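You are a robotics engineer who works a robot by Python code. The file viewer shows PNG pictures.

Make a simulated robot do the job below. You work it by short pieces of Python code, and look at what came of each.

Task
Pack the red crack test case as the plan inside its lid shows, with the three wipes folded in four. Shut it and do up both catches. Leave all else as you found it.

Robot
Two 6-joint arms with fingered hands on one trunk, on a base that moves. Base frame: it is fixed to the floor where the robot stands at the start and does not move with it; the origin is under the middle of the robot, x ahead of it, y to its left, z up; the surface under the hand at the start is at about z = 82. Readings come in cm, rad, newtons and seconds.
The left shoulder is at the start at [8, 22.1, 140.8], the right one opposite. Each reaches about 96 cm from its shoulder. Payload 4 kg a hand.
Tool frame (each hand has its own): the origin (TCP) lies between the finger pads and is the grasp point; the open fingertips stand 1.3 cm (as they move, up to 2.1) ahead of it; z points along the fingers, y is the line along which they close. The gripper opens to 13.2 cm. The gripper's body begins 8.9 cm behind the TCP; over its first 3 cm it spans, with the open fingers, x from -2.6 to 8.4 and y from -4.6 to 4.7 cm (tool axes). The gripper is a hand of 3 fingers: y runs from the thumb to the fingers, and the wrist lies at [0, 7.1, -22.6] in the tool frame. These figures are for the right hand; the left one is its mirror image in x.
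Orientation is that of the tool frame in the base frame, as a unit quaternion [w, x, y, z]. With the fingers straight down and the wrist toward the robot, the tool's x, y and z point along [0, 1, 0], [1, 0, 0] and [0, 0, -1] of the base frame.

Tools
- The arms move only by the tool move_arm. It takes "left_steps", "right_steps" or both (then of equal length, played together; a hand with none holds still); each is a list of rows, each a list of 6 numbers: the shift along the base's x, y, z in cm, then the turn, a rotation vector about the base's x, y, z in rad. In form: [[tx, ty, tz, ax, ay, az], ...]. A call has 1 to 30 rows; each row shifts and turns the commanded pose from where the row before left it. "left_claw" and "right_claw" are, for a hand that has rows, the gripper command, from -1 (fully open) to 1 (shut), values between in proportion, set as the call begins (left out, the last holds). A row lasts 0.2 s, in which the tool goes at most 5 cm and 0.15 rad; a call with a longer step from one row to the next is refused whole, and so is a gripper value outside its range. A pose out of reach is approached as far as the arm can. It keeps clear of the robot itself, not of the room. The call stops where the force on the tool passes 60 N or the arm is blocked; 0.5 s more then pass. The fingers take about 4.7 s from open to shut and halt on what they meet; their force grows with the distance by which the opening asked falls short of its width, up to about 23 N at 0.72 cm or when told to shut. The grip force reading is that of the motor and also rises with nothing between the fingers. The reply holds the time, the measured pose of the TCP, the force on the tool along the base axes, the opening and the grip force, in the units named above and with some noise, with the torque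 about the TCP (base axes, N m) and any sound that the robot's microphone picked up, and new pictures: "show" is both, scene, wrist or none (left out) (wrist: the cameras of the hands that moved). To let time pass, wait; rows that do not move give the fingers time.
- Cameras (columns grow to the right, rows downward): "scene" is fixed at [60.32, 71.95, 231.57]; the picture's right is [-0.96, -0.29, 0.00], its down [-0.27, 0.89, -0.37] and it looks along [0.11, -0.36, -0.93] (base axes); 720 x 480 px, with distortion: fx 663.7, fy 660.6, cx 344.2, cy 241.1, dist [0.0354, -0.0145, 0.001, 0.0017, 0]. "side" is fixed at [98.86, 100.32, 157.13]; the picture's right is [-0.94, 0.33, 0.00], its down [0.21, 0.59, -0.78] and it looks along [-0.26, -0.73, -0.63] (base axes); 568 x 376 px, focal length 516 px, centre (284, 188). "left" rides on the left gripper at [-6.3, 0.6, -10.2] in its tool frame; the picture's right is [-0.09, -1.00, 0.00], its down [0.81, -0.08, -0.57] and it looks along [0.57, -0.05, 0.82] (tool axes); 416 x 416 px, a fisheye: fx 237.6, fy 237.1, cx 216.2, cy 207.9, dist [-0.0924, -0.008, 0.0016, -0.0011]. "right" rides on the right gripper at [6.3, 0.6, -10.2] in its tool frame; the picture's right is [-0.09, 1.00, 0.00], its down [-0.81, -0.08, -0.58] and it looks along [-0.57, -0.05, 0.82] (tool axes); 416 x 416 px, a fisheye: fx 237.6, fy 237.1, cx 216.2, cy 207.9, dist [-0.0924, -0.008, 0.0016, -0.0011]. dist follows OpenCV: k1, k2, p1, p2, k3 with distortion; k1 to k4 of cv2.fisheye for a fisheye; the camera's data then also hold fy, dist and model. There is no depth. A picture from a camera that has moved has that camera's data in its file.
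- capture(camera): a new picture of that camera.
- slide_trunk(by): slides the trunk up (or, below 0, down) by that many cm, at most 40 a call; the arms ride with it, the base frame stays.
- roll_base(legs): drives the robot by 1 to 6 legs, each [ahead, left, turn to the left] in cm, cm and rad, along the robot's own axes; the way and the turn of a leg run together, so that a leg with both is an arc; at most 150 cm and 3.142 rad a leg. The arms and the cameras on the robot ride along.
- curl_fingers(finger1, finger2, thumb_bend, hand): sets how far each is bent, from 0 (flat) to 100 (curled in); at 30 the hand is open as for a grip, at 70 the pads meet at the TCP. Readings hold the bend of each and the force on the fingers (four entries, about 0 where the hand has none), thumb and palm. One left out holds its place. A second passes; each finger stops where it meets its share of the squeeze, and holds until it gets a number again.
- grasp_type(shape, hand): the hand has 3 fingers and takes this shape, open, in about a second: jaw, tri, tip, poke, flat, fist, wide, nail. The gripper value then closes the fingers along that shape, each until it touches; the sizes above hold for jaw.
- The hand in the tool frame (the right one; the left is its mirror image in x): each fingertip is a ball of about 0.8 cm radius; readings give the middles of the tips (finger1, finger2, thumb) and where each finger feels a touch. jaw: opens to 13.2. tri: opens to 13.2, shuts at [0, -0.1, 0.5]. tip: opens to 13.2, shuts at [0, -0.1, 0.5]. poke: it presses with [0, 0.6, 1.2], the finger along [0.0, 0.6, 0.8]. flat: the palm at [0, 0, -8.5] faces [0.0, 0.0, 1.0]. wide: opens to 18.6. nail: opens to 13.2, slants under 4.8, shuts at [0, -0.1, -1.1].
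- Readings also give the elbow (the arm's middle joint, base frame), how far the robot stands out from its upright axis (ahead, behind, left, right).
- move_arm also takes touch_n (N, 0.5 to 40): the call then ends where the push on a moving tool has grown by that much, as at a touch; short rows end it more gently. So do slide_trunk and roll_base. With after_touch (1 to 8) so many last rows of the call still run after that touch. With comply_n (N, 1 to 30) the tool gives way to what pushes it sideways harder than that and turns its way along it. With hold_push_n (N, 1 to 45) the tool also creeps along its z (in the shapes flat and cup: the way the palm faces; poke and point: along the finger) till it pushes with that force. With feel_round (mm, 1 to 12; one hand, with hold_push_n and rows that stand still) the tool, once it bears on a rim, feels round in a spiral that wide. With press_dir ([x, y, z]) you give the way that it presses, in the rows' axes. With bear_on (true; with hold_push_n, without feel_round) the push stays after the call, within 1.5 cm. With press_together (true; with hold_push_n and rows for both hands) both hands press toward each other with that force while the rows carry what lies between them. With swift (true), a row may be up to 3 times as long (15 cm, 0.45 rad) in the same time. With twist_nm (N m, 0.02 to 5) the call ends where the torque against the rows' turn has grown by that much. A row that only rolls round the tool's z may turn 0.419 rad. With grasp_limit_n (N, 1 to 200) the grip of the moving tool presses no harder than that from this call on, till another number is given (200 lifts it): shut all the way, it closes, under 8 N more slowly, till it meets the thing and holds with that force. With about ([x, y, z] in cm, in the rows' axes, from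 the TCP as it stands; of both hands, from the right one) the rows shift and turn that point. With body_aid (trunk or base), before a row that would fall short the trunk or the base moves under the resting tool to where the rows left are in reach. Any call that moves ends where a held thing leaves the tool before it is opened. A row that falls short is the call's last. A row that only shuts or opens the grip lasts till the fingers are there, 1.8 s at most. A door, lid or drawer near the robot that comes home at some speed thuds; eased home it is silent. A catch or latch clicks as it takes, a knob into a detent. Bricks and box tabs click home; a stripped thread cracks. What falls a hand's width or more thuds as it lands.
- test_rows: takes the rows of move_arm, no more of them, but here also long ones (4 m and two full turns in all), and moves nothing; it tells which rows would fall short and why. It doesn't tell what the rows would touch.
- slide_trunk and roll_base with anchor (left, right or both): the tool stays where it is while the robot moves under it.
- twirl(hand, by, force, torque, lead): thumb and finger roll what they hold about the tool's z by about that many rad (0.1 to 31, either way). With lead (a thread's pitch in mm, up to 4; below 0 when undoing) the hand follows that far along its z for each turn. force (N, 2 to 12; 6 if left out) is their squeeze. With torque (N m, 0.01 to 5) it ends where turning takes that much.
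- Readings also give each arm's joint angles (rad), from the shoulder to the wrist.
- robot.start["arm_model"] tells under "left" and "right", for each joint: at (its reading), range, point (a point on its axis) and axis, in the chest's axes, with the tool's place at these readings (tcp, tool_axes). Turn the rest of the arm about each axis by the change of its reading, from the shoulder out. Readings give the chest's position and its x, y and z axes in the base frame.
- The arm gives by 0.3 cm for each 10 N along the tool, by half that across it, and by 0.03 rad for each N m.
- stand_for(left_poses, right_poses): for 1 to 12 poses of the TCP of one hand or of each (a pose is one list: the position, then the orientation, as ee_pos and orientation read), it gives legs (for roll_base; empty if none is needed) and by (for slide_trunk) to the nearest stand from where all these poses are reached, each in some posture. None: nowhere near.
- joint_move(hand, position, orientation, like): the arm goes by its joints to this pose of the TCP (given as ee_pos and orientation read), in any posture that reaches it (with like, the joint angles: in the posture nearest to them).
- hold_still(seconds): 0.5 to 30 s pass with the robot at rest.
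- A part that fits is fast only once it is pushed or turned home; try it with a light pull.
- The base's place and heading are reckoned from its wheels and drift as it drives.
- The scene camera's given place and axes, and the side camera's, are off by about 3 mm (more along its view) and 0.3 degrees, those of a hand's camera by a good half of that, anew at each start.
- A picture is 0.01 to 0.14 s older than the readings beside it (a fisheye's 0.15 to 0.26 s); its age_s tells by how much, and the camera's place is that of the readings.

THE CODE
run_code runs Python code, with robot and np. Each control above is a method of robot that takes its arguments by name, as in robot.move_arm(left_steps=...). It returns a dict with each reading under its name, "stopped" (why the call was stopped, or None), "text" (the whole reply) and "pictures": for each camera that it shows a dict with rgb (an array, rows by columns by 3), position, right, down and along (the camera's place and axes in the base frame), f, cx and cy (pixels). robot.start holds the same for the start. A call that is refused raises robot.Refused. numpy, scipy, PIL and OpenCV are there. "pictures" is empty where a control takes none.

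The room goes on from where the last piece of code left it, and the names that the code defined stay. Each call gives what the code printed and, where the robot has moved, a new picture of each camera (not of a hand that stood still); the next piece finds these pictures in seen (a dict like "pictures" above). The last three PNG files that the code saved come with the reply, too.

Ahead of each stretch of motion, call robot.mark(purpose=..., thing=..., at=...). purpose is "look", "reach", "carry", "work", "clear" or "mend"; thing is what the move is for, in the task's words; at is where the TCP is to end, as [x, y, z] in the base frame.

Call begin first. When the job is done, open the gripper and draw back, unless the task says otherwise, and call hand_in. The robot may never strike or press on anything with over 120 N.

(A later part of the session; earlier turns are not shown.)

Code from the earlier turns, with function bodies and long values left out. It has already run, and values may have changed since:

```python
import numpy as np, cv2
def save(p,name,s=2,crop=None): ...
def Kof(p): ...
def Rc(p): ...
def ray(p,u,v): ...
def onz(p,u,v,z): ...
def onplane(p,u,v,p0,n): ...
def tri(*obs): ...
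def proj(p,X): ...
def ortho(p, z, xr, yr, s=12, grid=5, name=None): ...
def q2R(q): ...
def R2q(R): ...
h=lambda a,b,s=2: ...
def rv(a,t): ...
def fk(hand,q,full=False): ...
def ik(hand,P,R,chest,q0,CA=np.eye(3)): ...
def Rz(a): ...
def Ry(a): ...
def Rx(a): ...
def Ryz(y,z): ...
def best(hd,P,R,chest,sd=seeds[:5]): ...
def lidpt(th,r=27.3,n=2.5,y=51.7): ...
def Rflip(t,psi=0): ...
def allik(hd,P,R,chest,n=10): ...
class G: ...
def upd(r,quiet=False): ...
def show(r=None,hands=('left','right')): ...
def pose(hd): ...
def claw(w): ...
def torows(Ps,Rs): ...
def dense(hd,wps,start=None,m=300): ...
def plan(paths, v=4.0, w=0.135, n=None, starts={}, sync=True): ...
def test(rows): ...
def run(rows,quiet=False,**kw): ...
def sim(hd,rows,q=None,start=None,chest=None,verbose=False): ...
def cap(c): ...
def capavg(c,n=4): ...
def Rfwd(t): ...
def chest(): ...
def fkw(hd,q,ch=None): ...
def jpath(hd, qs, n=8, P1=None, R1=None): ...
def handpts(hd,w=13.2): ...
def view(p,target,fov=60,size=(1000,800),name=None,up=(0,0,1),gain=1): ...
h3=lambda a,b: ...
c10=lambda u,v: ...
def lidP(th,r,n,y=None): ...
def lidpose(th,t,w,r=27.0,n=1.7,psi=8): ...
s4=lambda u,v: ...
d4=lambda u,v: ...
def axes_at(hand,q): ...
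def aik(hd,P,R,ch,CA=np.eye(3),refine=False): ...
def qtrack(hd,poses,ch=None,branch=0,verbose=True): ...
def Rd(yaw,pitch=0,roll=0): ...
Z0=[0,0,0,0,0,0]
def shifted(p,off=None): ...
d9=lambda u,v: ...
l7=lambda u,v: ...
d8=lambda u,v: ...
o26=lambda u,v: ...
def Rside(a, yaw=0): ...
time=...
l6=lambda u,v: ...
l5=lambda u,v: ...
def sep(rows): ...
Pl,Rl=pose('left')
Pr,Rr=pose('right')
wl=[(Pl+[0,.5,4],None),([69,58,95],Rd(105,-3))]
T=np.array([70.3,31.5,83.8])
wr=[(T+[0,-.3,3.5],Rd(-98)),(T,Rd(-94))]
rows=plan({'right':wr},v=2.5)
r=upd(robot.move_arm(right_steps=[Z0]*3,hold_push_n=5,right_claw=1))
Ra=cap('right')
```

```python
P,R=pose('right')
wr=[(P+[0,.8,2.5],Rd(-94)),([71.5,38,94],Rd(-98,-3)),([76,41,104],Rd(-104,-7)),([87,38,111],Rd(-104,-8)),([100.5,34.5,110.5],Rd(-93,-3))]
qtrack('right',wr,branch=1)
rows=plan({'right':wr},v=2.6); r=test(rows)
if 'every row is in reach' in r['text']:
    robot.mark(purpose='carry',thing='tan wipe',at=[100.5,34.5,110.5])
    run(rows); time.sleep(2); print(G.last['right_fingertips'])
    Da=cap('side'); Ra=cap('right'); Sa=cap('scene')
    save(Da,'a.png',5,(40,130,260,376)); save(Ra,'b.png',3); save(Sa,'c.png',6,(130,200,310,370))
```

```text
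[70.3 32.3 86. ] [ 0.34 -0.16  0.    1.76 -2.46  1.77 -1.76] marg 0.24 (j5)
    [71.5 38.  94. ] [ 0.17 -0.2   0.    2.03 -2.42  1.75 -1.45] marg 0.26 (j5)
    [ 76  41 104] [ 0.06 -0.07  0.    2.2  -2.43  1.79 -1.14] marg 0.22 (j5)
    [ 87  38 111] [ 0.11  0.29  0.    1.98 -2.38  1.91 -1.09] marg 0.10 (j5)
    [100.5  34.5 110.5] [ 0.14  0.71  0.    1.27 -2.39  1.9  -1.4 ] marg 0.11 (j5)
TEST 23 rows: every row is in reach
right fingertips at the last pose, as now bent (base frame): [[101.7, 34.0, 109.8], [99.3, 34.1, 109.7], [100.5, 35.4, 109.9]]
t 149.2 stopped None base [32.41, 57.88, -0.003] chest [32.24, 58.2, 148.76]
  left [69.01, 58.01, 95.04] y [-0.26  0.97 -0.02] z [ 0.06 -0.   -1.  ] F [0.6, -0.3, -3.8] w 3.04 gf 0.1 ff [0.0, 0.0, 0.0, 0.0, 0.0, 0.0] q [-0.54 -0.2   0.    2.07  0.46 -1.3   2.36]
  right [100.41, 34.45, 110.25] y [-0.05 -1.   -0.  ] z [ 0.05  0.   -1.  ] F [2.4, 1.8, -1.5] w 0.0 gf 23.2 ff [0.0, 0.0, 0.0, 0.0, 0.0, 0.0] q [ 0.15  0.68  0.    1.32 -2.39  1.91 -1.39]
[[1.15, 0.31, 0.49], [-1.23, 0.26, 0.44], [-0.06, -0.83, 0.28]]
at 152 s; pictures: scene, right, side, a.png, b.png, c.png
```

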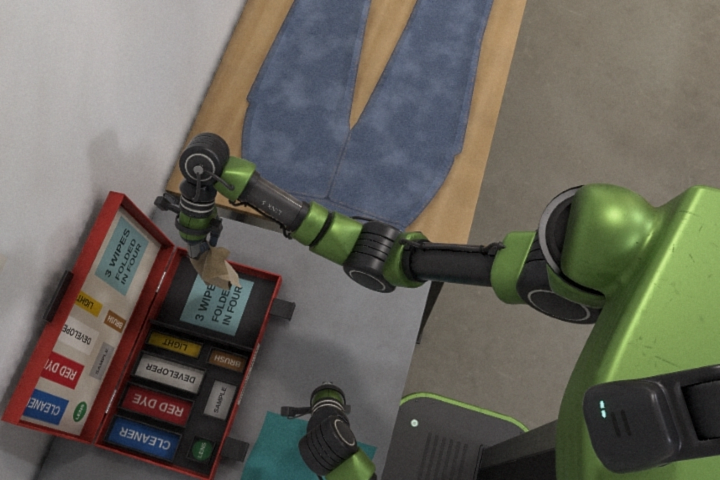

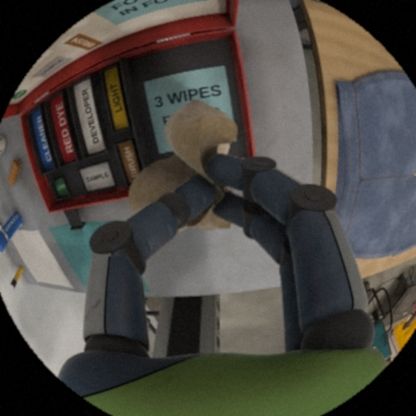

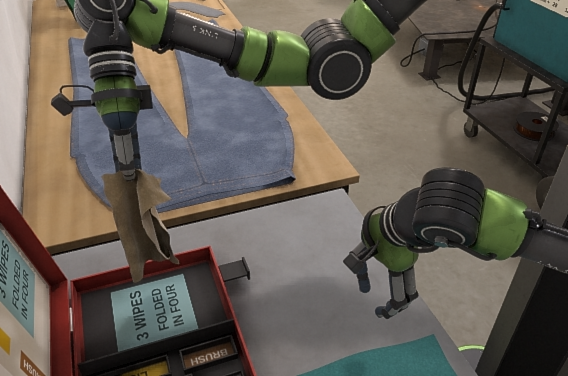

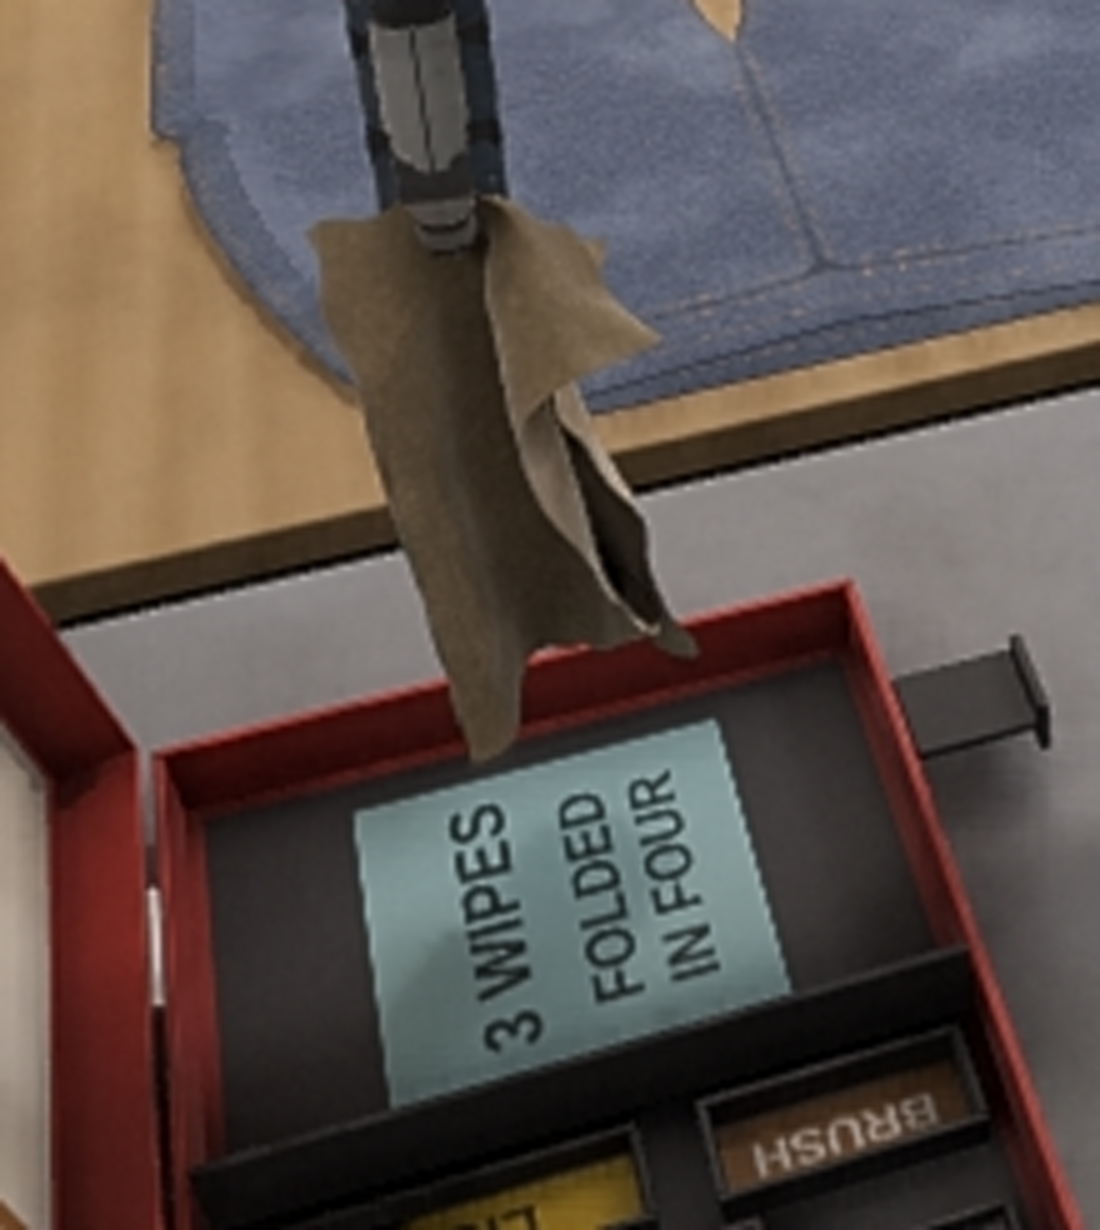

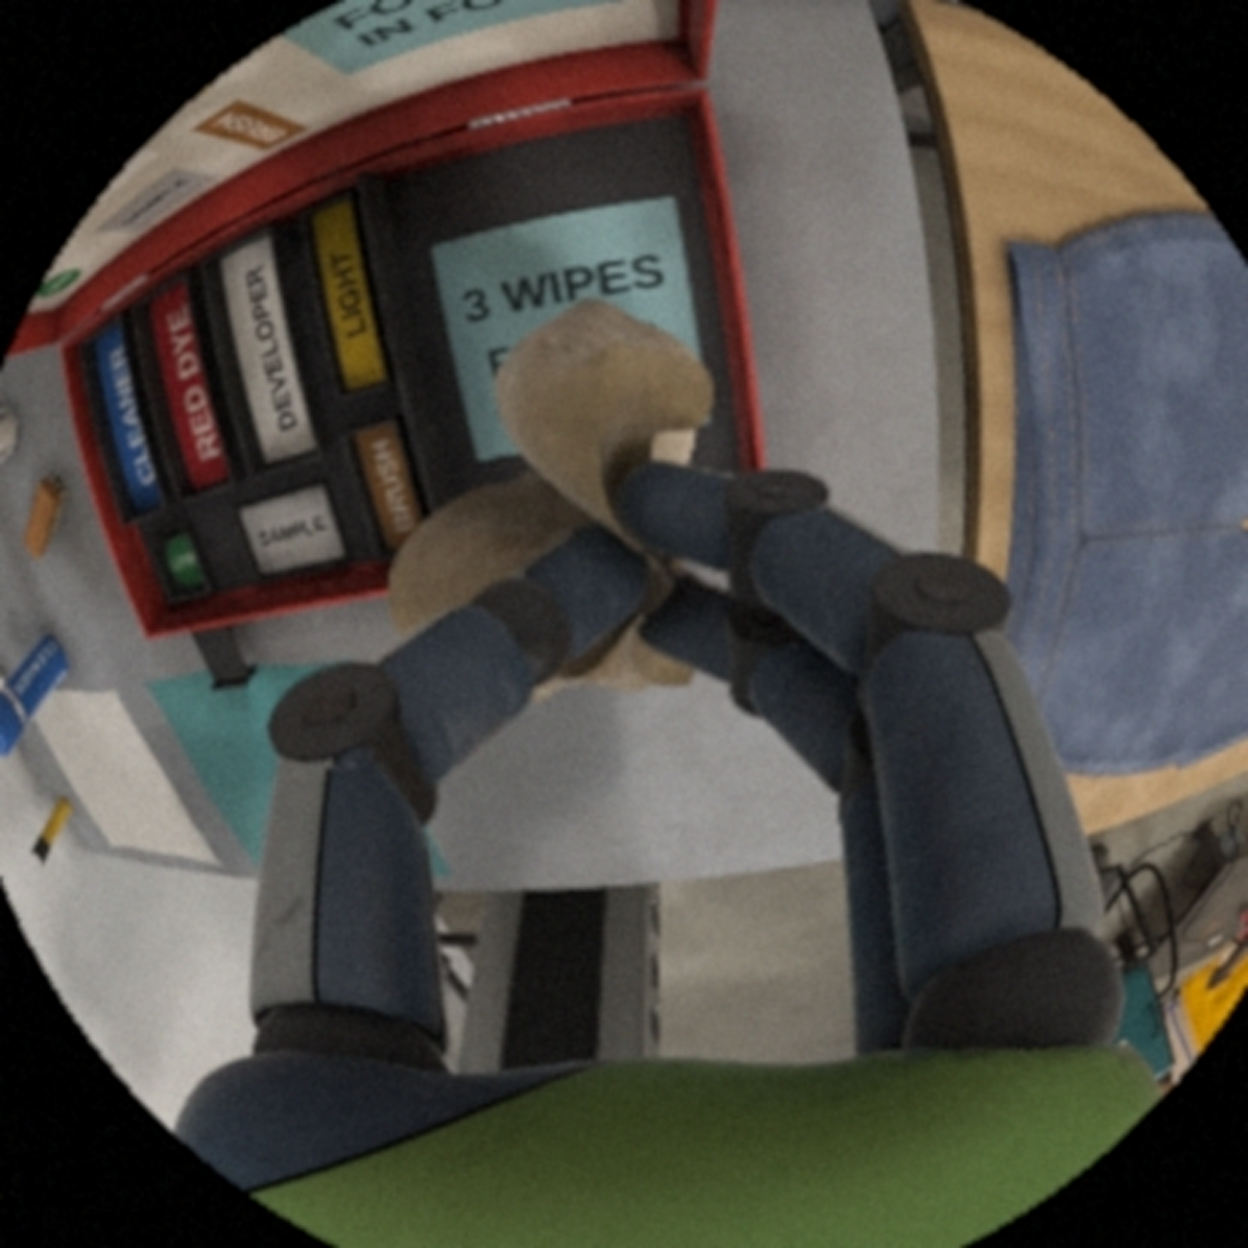

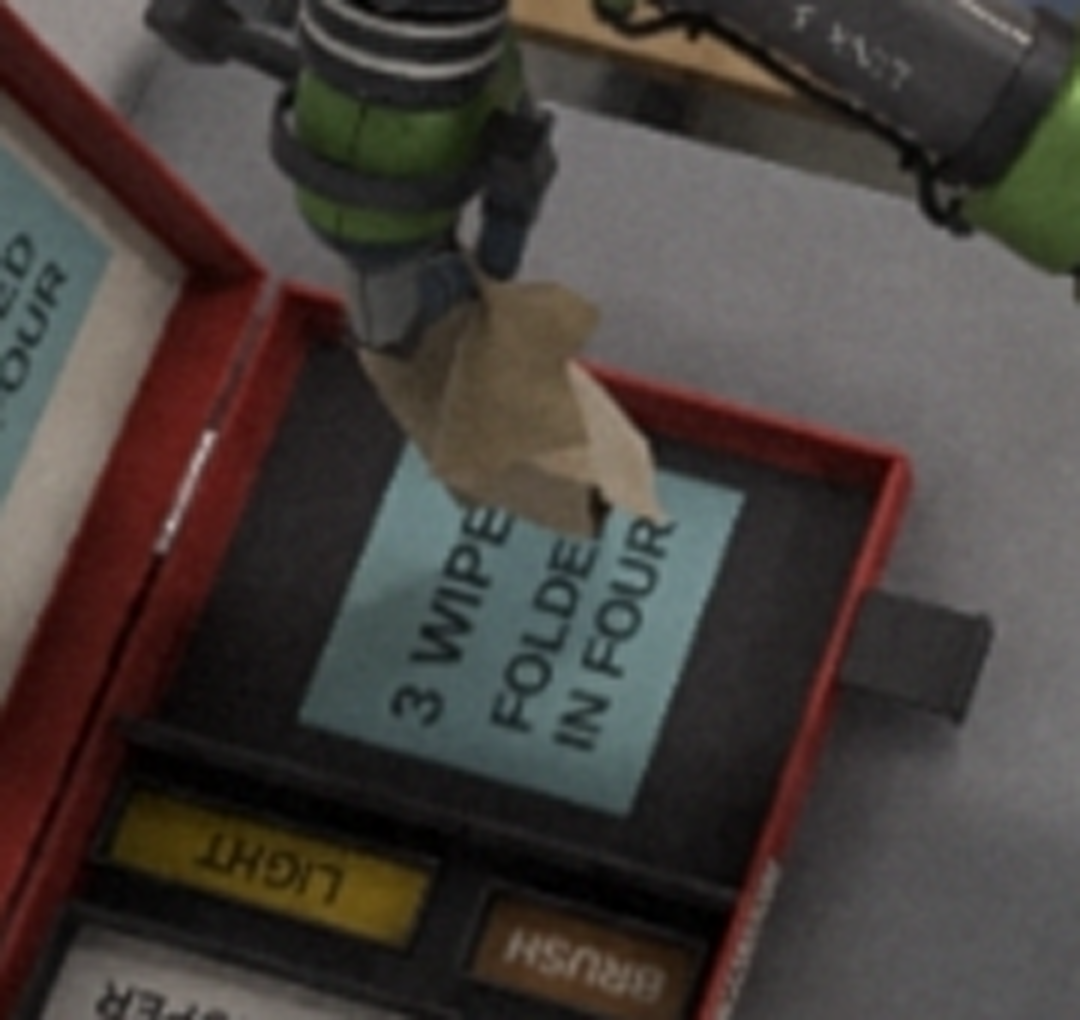

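```python
Da=capavg('side',3); Sa=capavg('scene',3); Ra=capavg('right',2); La=capavg('left',2)
Ds=shifted(Da); Ss=shifted(Sa)
d5=lambda u,v:(40+(u+.5)/5-.5,130+(v+.5)/5-.5)
s6=lambda u,v:(130+(u+.5)/6-.5,200+(v+.5)/6-.5)
print('D',tri((Ds,*d5(695,655)),(Ss,*s6(660,517))))
print('A',tri((Ds,*d5(657,632)),(Ss,*s6(595,535))))
print('top B',tri((Ds,*d5(660,338)),(Ss,*s6(585,447))))
for nm,uv in [('fold corner',(485,760)),('mid',(545,648))]:
    print(nm,[(onz(Ds,*d5(*uv),z),(proj(Ss,onz(Ds,*d5(*uv),z))-[130,200])*6) for z in (87,88.5,90)])
save(Da,'a.png',9,(95,165,190,290)); save(Sa,'b.png',12,(180,235,250,300)); save(La,'c.png',3)
```

```text
D (array([96.  , 36.26, 90.32]), [0.33, 0.33])
A (array([97.14, 38.53, 94.09]), [0.25, 0.25])
top B (array([ 95.28,  38.89, 106.64]), [0.15, 0.15])
fold corner [(array([103.47,  35.78,  87.  ]), array([496.79, 482.24])), (array([103.38,  37.19,  88.5 ]), array([478.25, 504.25])), (array([103.29,  38.6 ,  90.  ]), array([459.23, 526.83]))]
mid [(array([100.7 ,  31.03,  87.  ]), array([608.34, 390.23])), (array([100.67,  32.55,  88.5 ]), array([589.  , 412.84])), (array([100.64,  34.06,  90.  ]), array([569.15, 436.04]))]
at 152 s; pictures: a.png, b.png, c.png
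```

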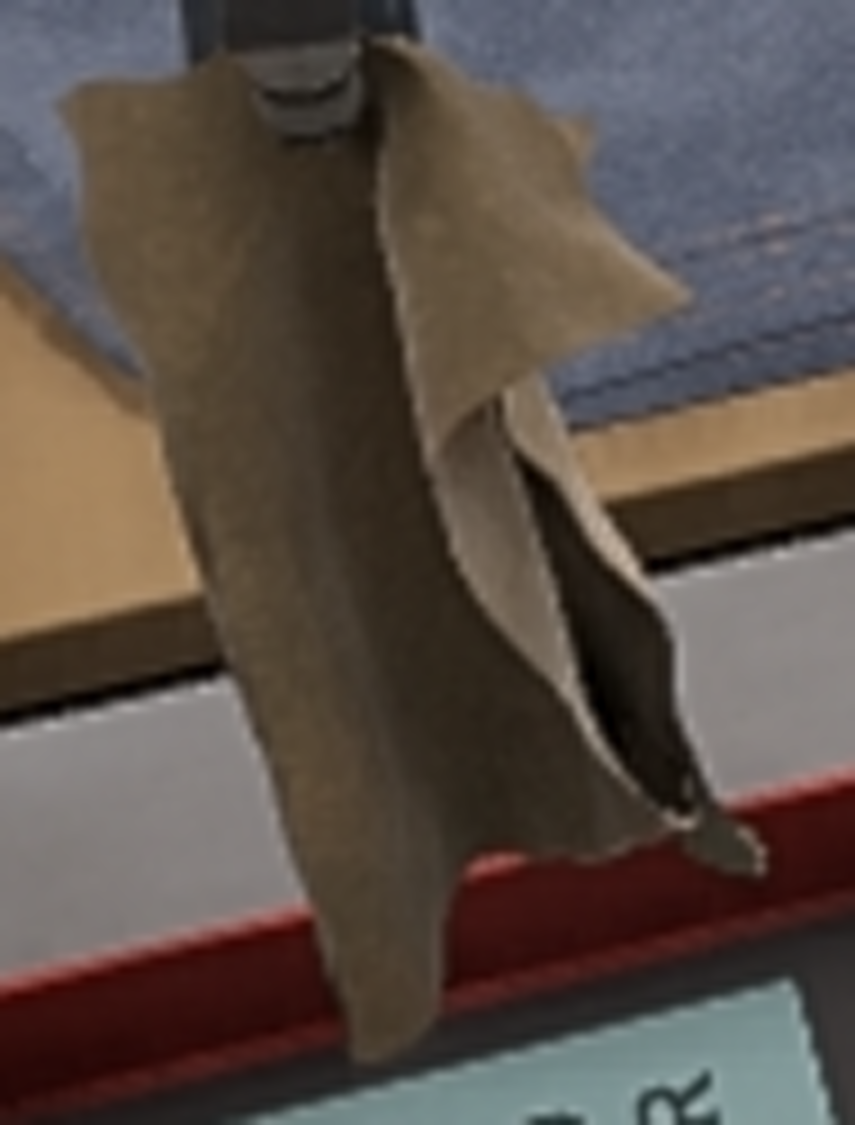

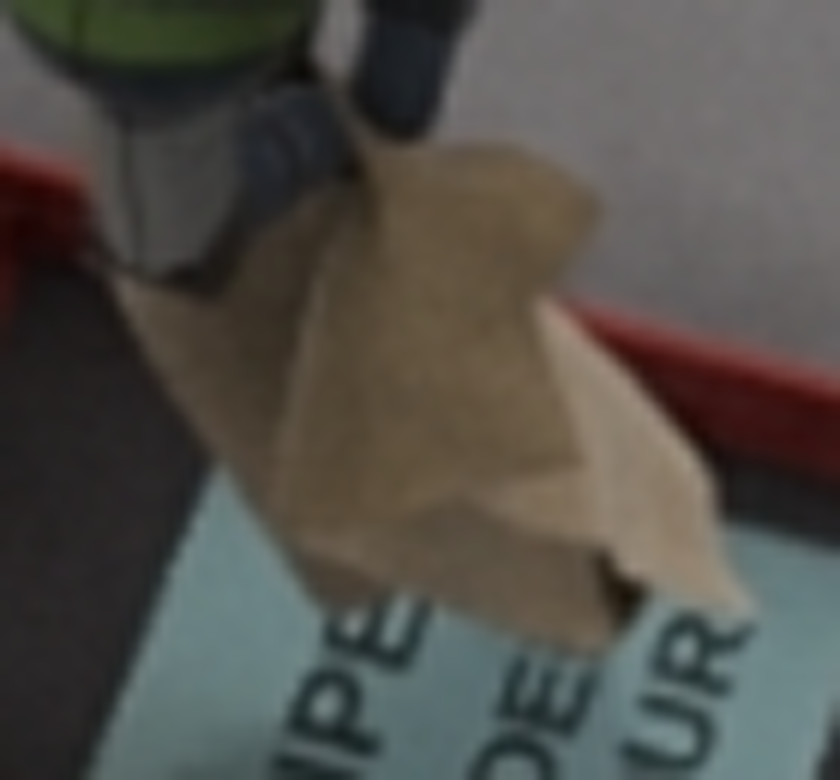

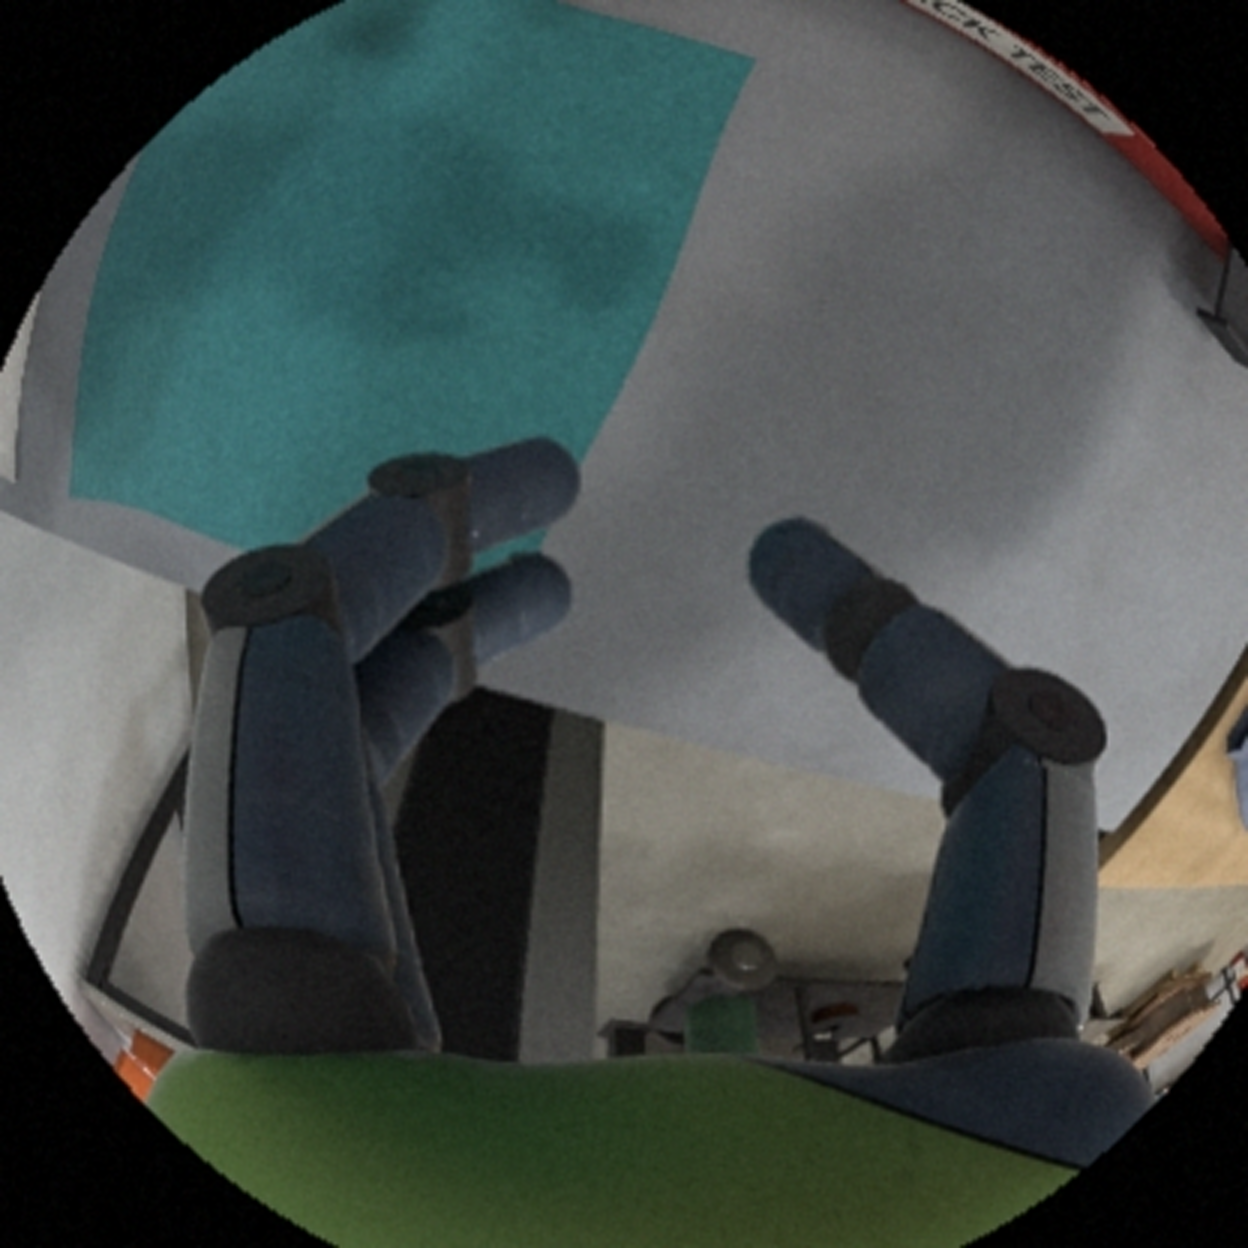

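```python
wr=[([101.8,32.4,106],Rd(-91,-2)),([101.8,33.3,102.5],Rd(-91,-2)),([101.8,36.5,98.3],Rd(-91,-2)),([101.8,40.5,94.7],Rd(-91,-3)),([101.8,43.2,92.3],Rd(-91,-4))]
rows=plan({'right':wr},v=1.7); r=test(rows)
if 'every row is in reach' in r['text']:
    robot.mark(purpose='work',thing='tan wipe',at=[101.8,43.2,92.3])
    run(rows)
    Da=capavg('side',2); Ra=capavg('right',2); Sa=capavg('scene',2)
    save(Da,'a.png',6,(60,200,250,376)); ortho(Ra,82.8,(88,116),(27,52),s=34,grid=2,name='b.png'); ortho(shifted(Sa),82.8,(88,116),(27,52),s=34,grid=2,name='c.png')
```

```text
TEST 16 rows: every row is in reach
right fingertips at the last pose, as now bent (base frame): [[103.1, 42.9, 91.9], [100.7, 42.8, 91.7], [101.9, 44.1, 92.0]]
t 156.1 stopped None base [32.41, 57.88, -0.003] chest [32.25, 58.24, 148.76]
  left [69.03, 58.03, 95.03] y [-0.26  0.97 -0.02] z [ 0.06 -0.   -1.  ] F [1.0, -1.1, -4.2] w 3.04 gf 0.0 ff [0.0, 0.0, 0.0, 0.0, 0.0, 0.0] q [-0.54 -0.2   0.    2.07  0.46 -1.3   2.36]
  right [101.83, 43.26, 92.28] y [-0.02 -1.   -0.  ] z [ 0.06  0.   -1.  ] F [2.9, 1.7, -1.0] w 0.0 gf 22.9 ff [0.0, 0.0, 0.0, 0.0, 0.1, 0.0] q [-0.    0.68  0.    0.8  -2.43  1.44 -1.66]
at 156 s; pictures: scene, right, side, a.png, b.png, c.png
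```

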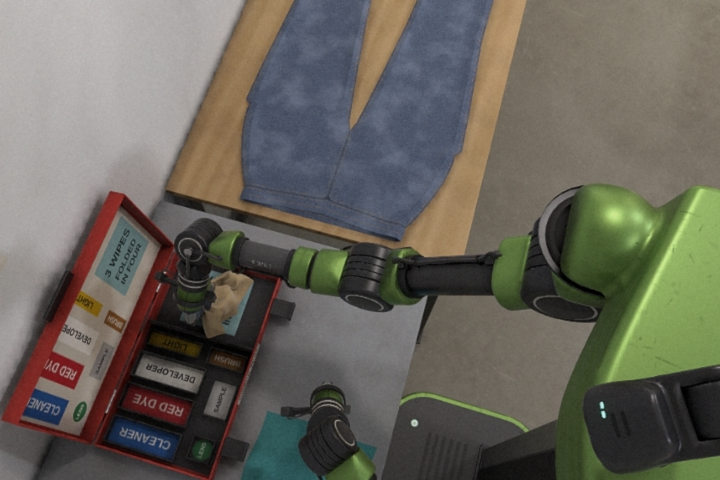

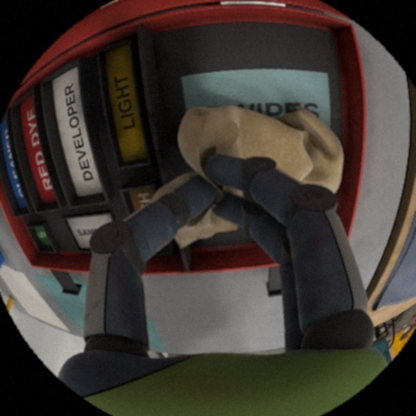

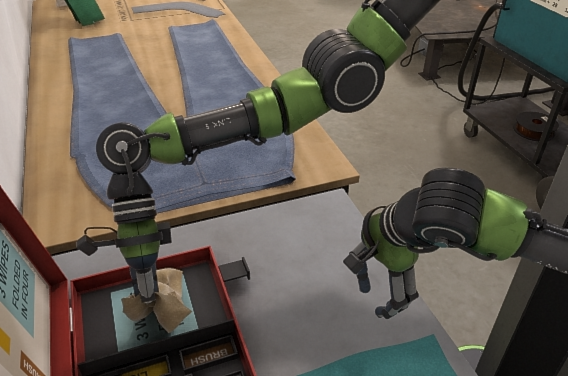

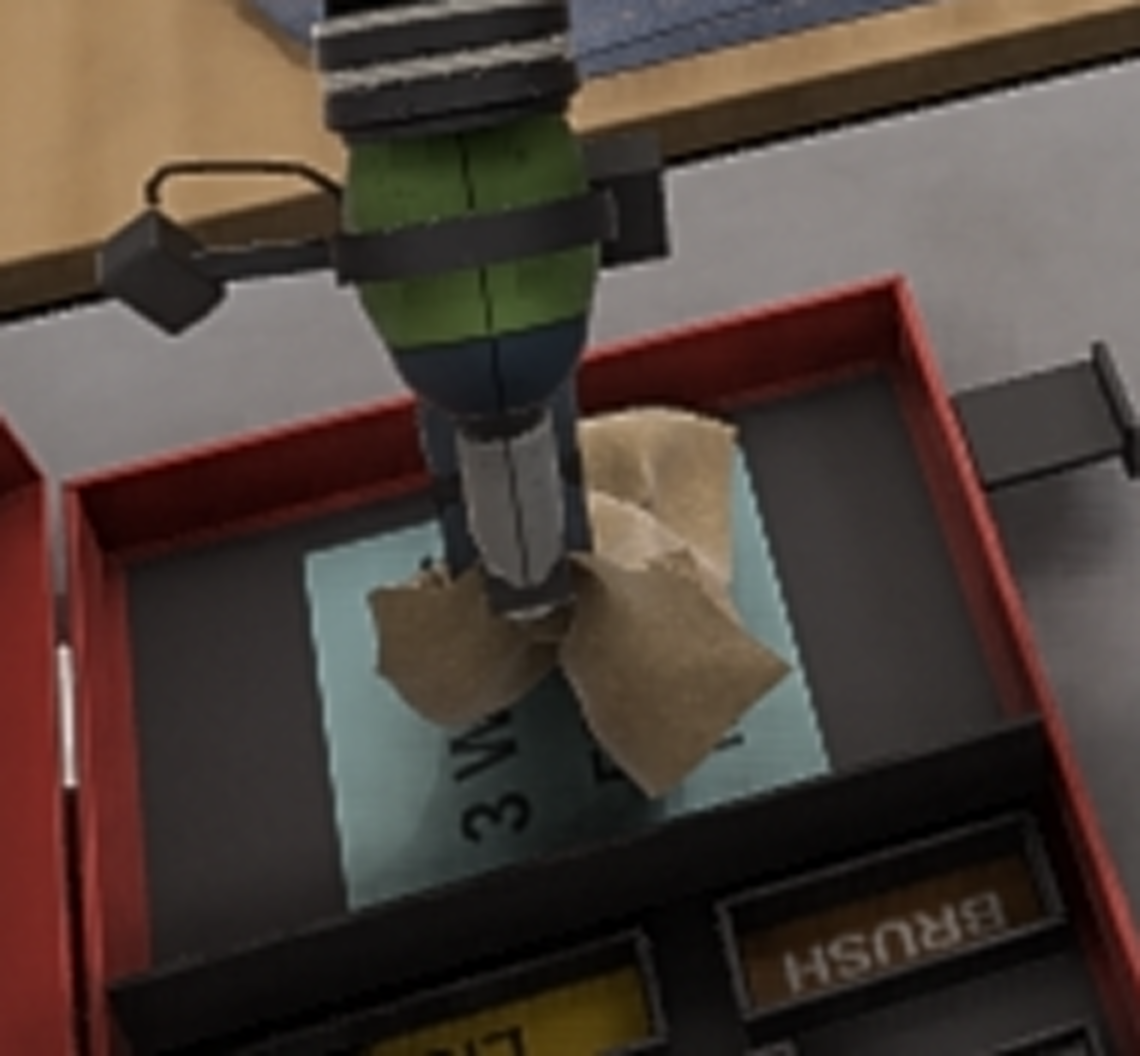

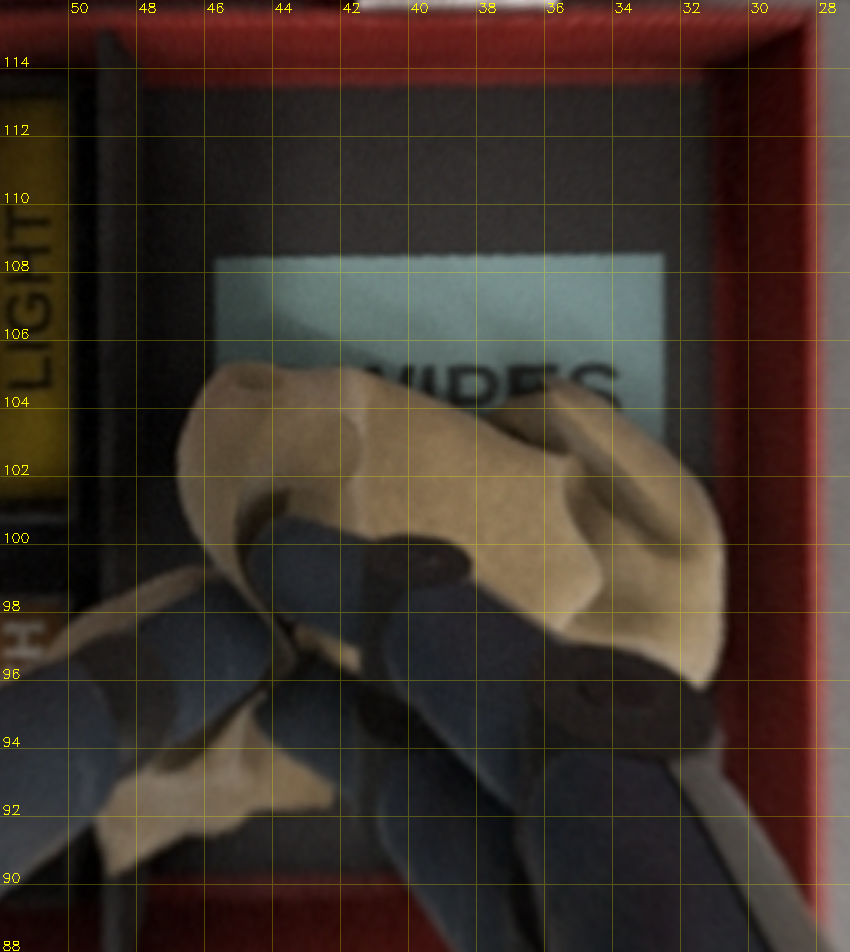

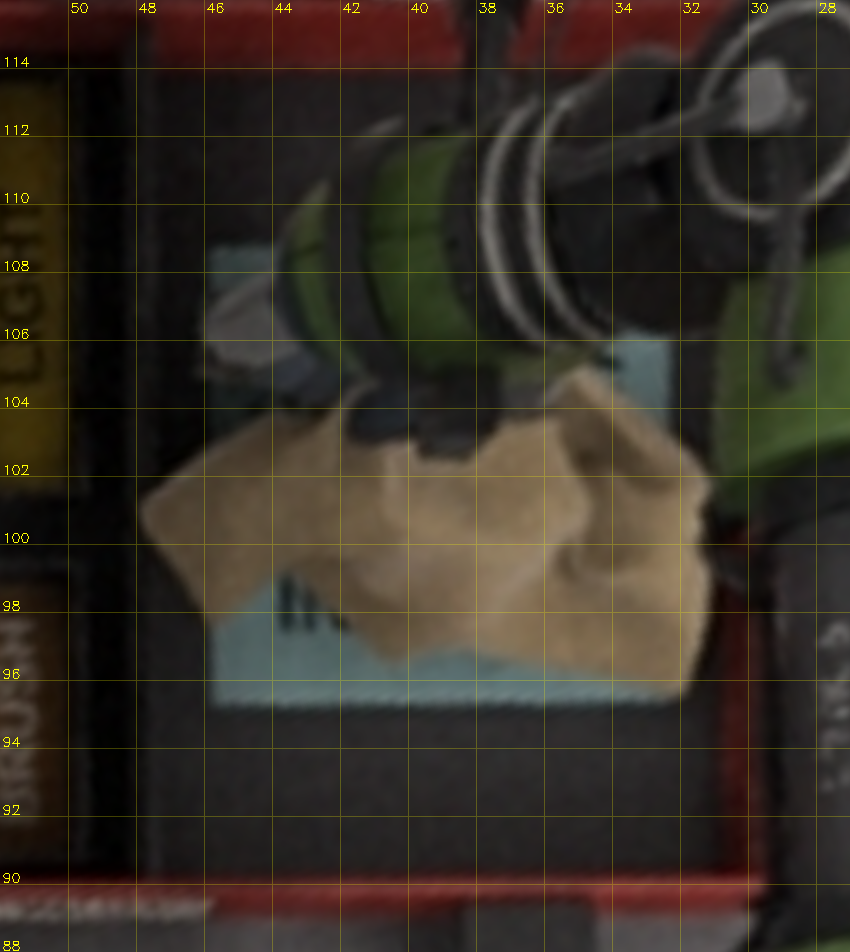

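```python
wr=[([101.8,41,99],Rd(-91,-3)),([101.8,40.5,105],Rd(-91,-2)),([102.3,42,109.5],Rd(-91,-2))]
rows=plan({'right':wr},v=2.4); r=test(rows)
if 'every row is in reach' in r['text']:
    robot.mark(purpose='mend',thing='tan wipe',at=[102.3,42,109.5])
    run(rows); time.sleep(1.5)
    Da=capavg('side',2); Ra=capavg('right',2); Sa=capavg('scene',2)
    save(Da,'a.png',8,(70,190,200,340)); save(Sa,'b.png',9,(150,240,270,350))
```

```text
TEST 9 rows: every row is in reach
right fingertips at the last pose, as now bent (base frame): [[103.5, 41.6, 109.0], [101.1, 41.6, 108.9], [102.3, 42.8, 109.2]]
t 158.4 stopped None base [32.41, 57.88, -0.003] chest [32.27, 58.25, 148.76]
  left [69.04, 58.04, 95.02] y [-0.26  0.97 -0.02] z [ 0.06 -0.   -1.  ] F [0.5, -0.9, -4.2] w 3.04 gf 0.0 ff [0.1, 0.0, 0.1, 0.0, 0.0, 0.1] q [-0.54 -0.2   0.    2.07  0.46 -1.3   2.36]
  right [102.31, 41.97, 109.45] y [-0.02 -1.    0.  ] z [ 0.04 -0.   -1.  ] F [2.5, 2.0, -1.6] w 0.0 gf 23.2 ff [0.0, 0.1, 0.0, 0.0, 0.1, 0.0] q [ 0.02  0.73  0.    1.21 -2.42  1.82 -1.36]
at 161 s; pictures: scene, right, side, a.png, b.png
```

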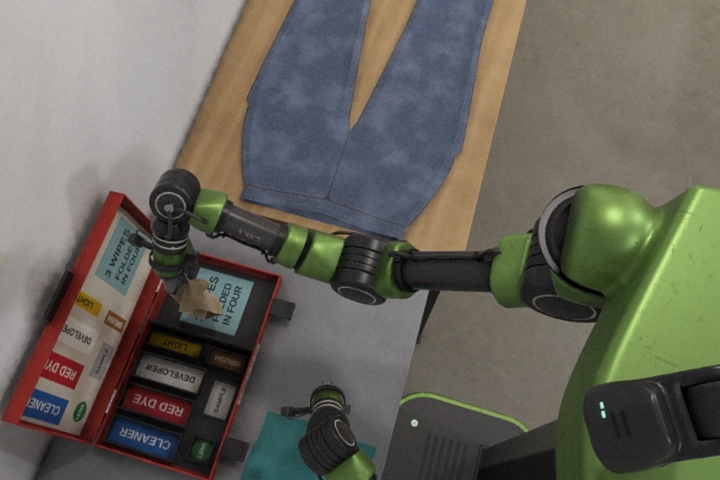

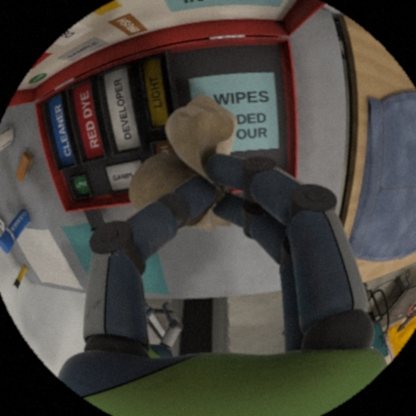

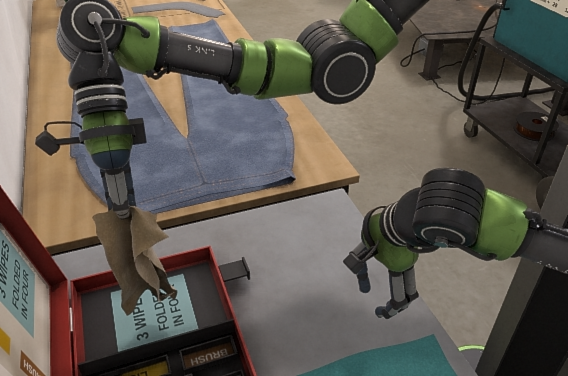

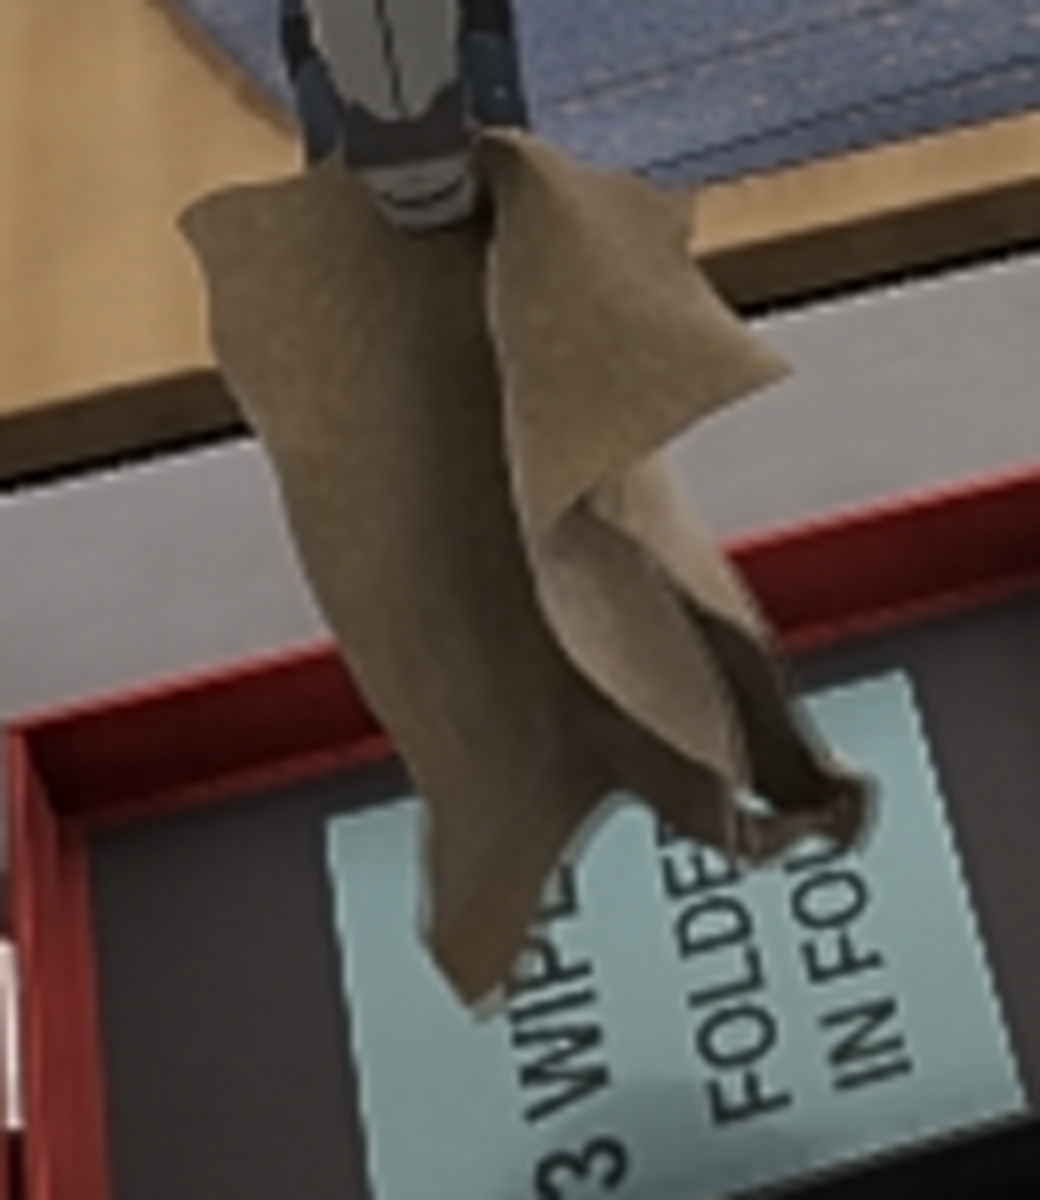

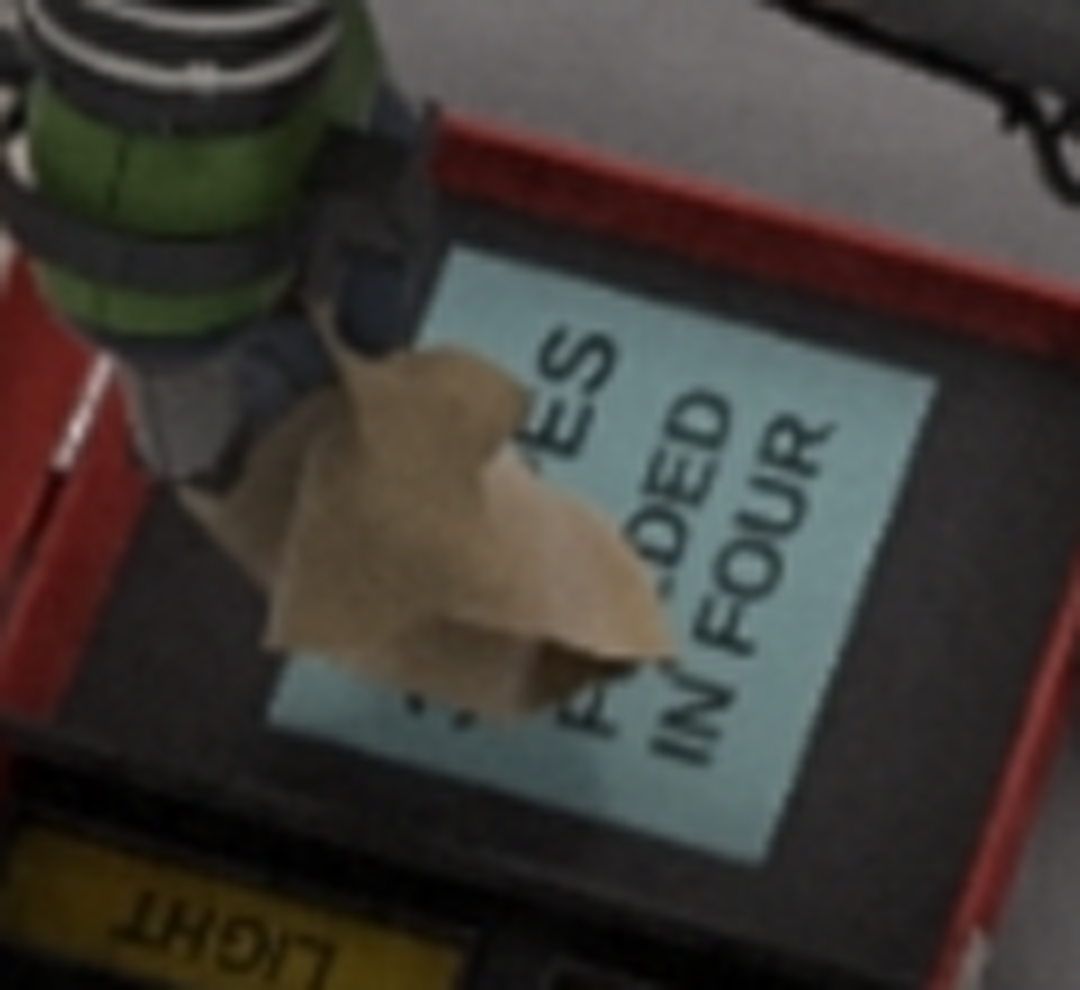

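```python
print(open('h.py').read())
S=capavg('scene',3); D=capavg('side',3); Lc=cap('left')
save(S,'a.png',2); save(D,'b.png',2); save(Lc,'c.png',2)
show()
```

```text

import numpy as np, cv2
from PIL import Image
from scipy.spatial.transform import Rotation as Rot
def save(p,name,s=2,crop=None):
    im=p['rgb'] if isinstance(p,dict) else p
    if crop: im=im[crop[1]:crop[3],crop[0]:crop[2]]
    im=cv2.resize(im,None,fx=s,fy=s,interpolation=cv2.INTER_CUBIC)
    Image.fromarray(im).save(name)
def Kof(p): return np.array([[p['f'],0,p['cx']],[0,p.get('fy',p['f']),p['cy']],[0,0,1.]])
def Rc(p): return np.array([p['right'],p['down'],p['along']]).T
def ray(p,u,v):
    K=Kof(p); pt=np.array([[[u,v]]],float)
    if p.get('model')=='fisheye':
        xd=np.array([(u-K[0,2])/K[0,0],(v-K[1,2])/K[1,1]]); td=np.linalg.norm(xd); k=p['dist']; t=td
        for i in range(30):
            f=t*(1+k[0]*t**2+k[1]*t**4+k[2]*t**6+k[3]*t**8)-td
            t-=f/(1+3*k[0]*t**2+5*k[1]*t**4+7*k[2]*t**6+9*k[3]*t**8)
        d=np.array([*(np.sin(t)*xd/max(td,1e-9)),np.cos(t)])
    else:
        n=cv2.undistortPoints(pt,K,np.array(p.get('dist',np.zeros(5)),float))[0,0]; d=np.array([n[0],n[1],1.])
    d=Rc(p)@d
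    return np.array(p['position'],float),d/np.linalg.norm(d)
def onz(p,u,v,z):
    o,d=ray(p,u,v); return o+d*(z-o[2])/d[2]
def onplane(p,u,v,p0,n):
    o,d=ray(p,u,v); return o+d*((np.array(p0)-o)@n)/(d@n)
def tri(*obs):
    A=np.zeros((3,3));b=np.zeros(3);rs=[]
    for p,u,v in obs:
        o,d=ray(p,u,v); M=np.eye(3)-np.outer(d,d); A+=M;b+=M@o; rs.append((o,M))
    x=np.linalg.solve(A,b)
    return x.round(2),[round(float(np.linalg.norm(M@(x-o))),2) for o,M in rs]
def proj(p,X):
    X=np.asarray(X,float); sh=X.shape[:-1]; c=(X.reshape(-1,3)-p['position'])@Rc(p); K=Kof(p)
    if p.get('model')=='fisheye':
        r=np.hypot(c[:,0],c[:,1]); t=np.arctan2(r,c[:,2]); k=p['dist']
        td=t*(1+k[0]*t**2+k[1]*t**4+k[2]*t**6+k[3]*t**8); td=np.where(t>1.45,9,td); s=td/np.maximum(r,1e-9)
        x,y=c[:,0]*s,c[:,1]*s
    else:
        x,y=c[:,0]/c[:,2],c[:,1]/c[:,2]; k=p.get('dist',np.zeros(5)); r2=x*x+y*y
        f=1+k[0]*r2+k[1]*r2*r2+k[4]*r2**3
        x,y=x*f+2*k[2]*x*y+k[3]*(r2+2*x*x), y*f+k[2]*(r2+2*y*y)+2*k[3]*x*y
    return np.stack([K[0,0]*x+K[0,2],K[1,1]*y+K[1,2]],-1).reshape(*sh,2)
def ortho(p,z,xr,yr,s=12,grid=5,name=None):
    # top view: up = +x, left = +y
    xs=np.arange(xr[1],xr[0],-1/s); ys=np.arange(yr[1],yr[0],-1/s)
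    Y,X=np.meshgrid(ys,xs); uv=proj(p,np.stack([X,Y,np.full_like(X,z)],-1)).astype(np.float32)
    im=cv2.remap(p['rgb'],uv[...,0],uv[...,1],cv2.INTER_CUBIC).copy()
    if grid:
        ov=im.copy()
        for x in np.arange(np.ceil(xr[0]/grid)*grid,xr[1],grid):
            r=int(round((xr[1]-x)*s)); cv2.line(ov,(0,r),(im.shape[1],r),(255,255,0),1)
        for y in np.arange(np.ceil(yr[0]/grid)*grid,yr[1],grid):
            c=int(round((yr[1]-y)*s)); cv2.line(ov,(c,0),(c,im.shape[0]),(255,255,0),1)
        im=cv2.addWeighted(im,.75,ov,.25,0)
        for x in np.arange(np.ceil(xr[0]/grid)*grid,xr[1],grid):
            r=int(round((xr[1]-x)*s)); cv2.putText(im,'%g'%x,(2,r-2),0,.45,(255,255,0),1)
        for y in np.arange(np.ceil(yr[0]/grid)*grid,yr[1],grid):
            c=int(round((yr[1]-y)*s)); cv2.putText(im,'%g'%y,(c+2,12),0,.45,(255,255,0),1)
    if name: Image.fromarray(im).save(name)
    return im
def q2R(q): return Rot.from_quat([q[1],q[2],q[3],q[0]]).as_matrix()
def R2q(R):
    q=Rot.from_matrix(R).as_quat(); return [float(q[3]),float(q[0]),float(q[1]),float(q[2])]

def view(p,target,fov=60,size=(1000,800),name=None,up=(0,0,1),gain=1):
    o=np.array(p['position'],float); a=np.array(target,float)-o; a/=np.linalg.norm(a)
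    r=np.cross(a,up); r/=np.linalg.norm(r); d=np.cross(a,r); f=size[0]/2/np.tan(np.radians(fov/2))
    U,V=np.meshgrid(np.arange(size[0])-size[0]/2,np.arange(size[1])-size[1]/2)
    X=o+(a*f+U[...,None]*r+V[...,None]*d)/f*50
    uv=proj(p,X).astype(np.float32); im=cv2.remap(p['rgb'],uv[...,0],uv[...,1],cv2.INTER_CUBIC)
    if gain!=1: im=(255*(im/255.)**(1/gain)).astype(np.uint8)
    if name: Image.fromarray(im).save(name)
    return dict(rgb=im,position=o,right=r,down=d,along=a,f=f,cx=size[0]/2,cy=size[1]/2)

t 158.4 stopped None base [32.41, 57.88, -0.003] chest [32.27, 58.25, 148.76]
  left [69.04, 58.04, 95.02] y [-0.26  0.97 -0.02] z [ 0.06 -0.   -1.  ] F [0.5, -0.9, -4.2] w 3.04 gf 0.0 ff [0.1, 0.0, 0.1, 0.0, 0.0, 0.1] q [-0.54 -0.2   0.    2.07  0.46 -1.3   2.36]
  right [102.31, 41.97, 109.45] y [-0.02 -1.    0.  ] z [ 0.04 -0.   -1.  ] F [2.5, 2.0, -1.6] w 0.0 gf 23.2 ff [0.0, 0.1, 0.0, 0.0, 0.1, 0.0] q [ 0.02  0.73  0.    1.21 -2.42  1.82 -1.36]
at 162 s; pictures: a.png, b.png, c.png
```

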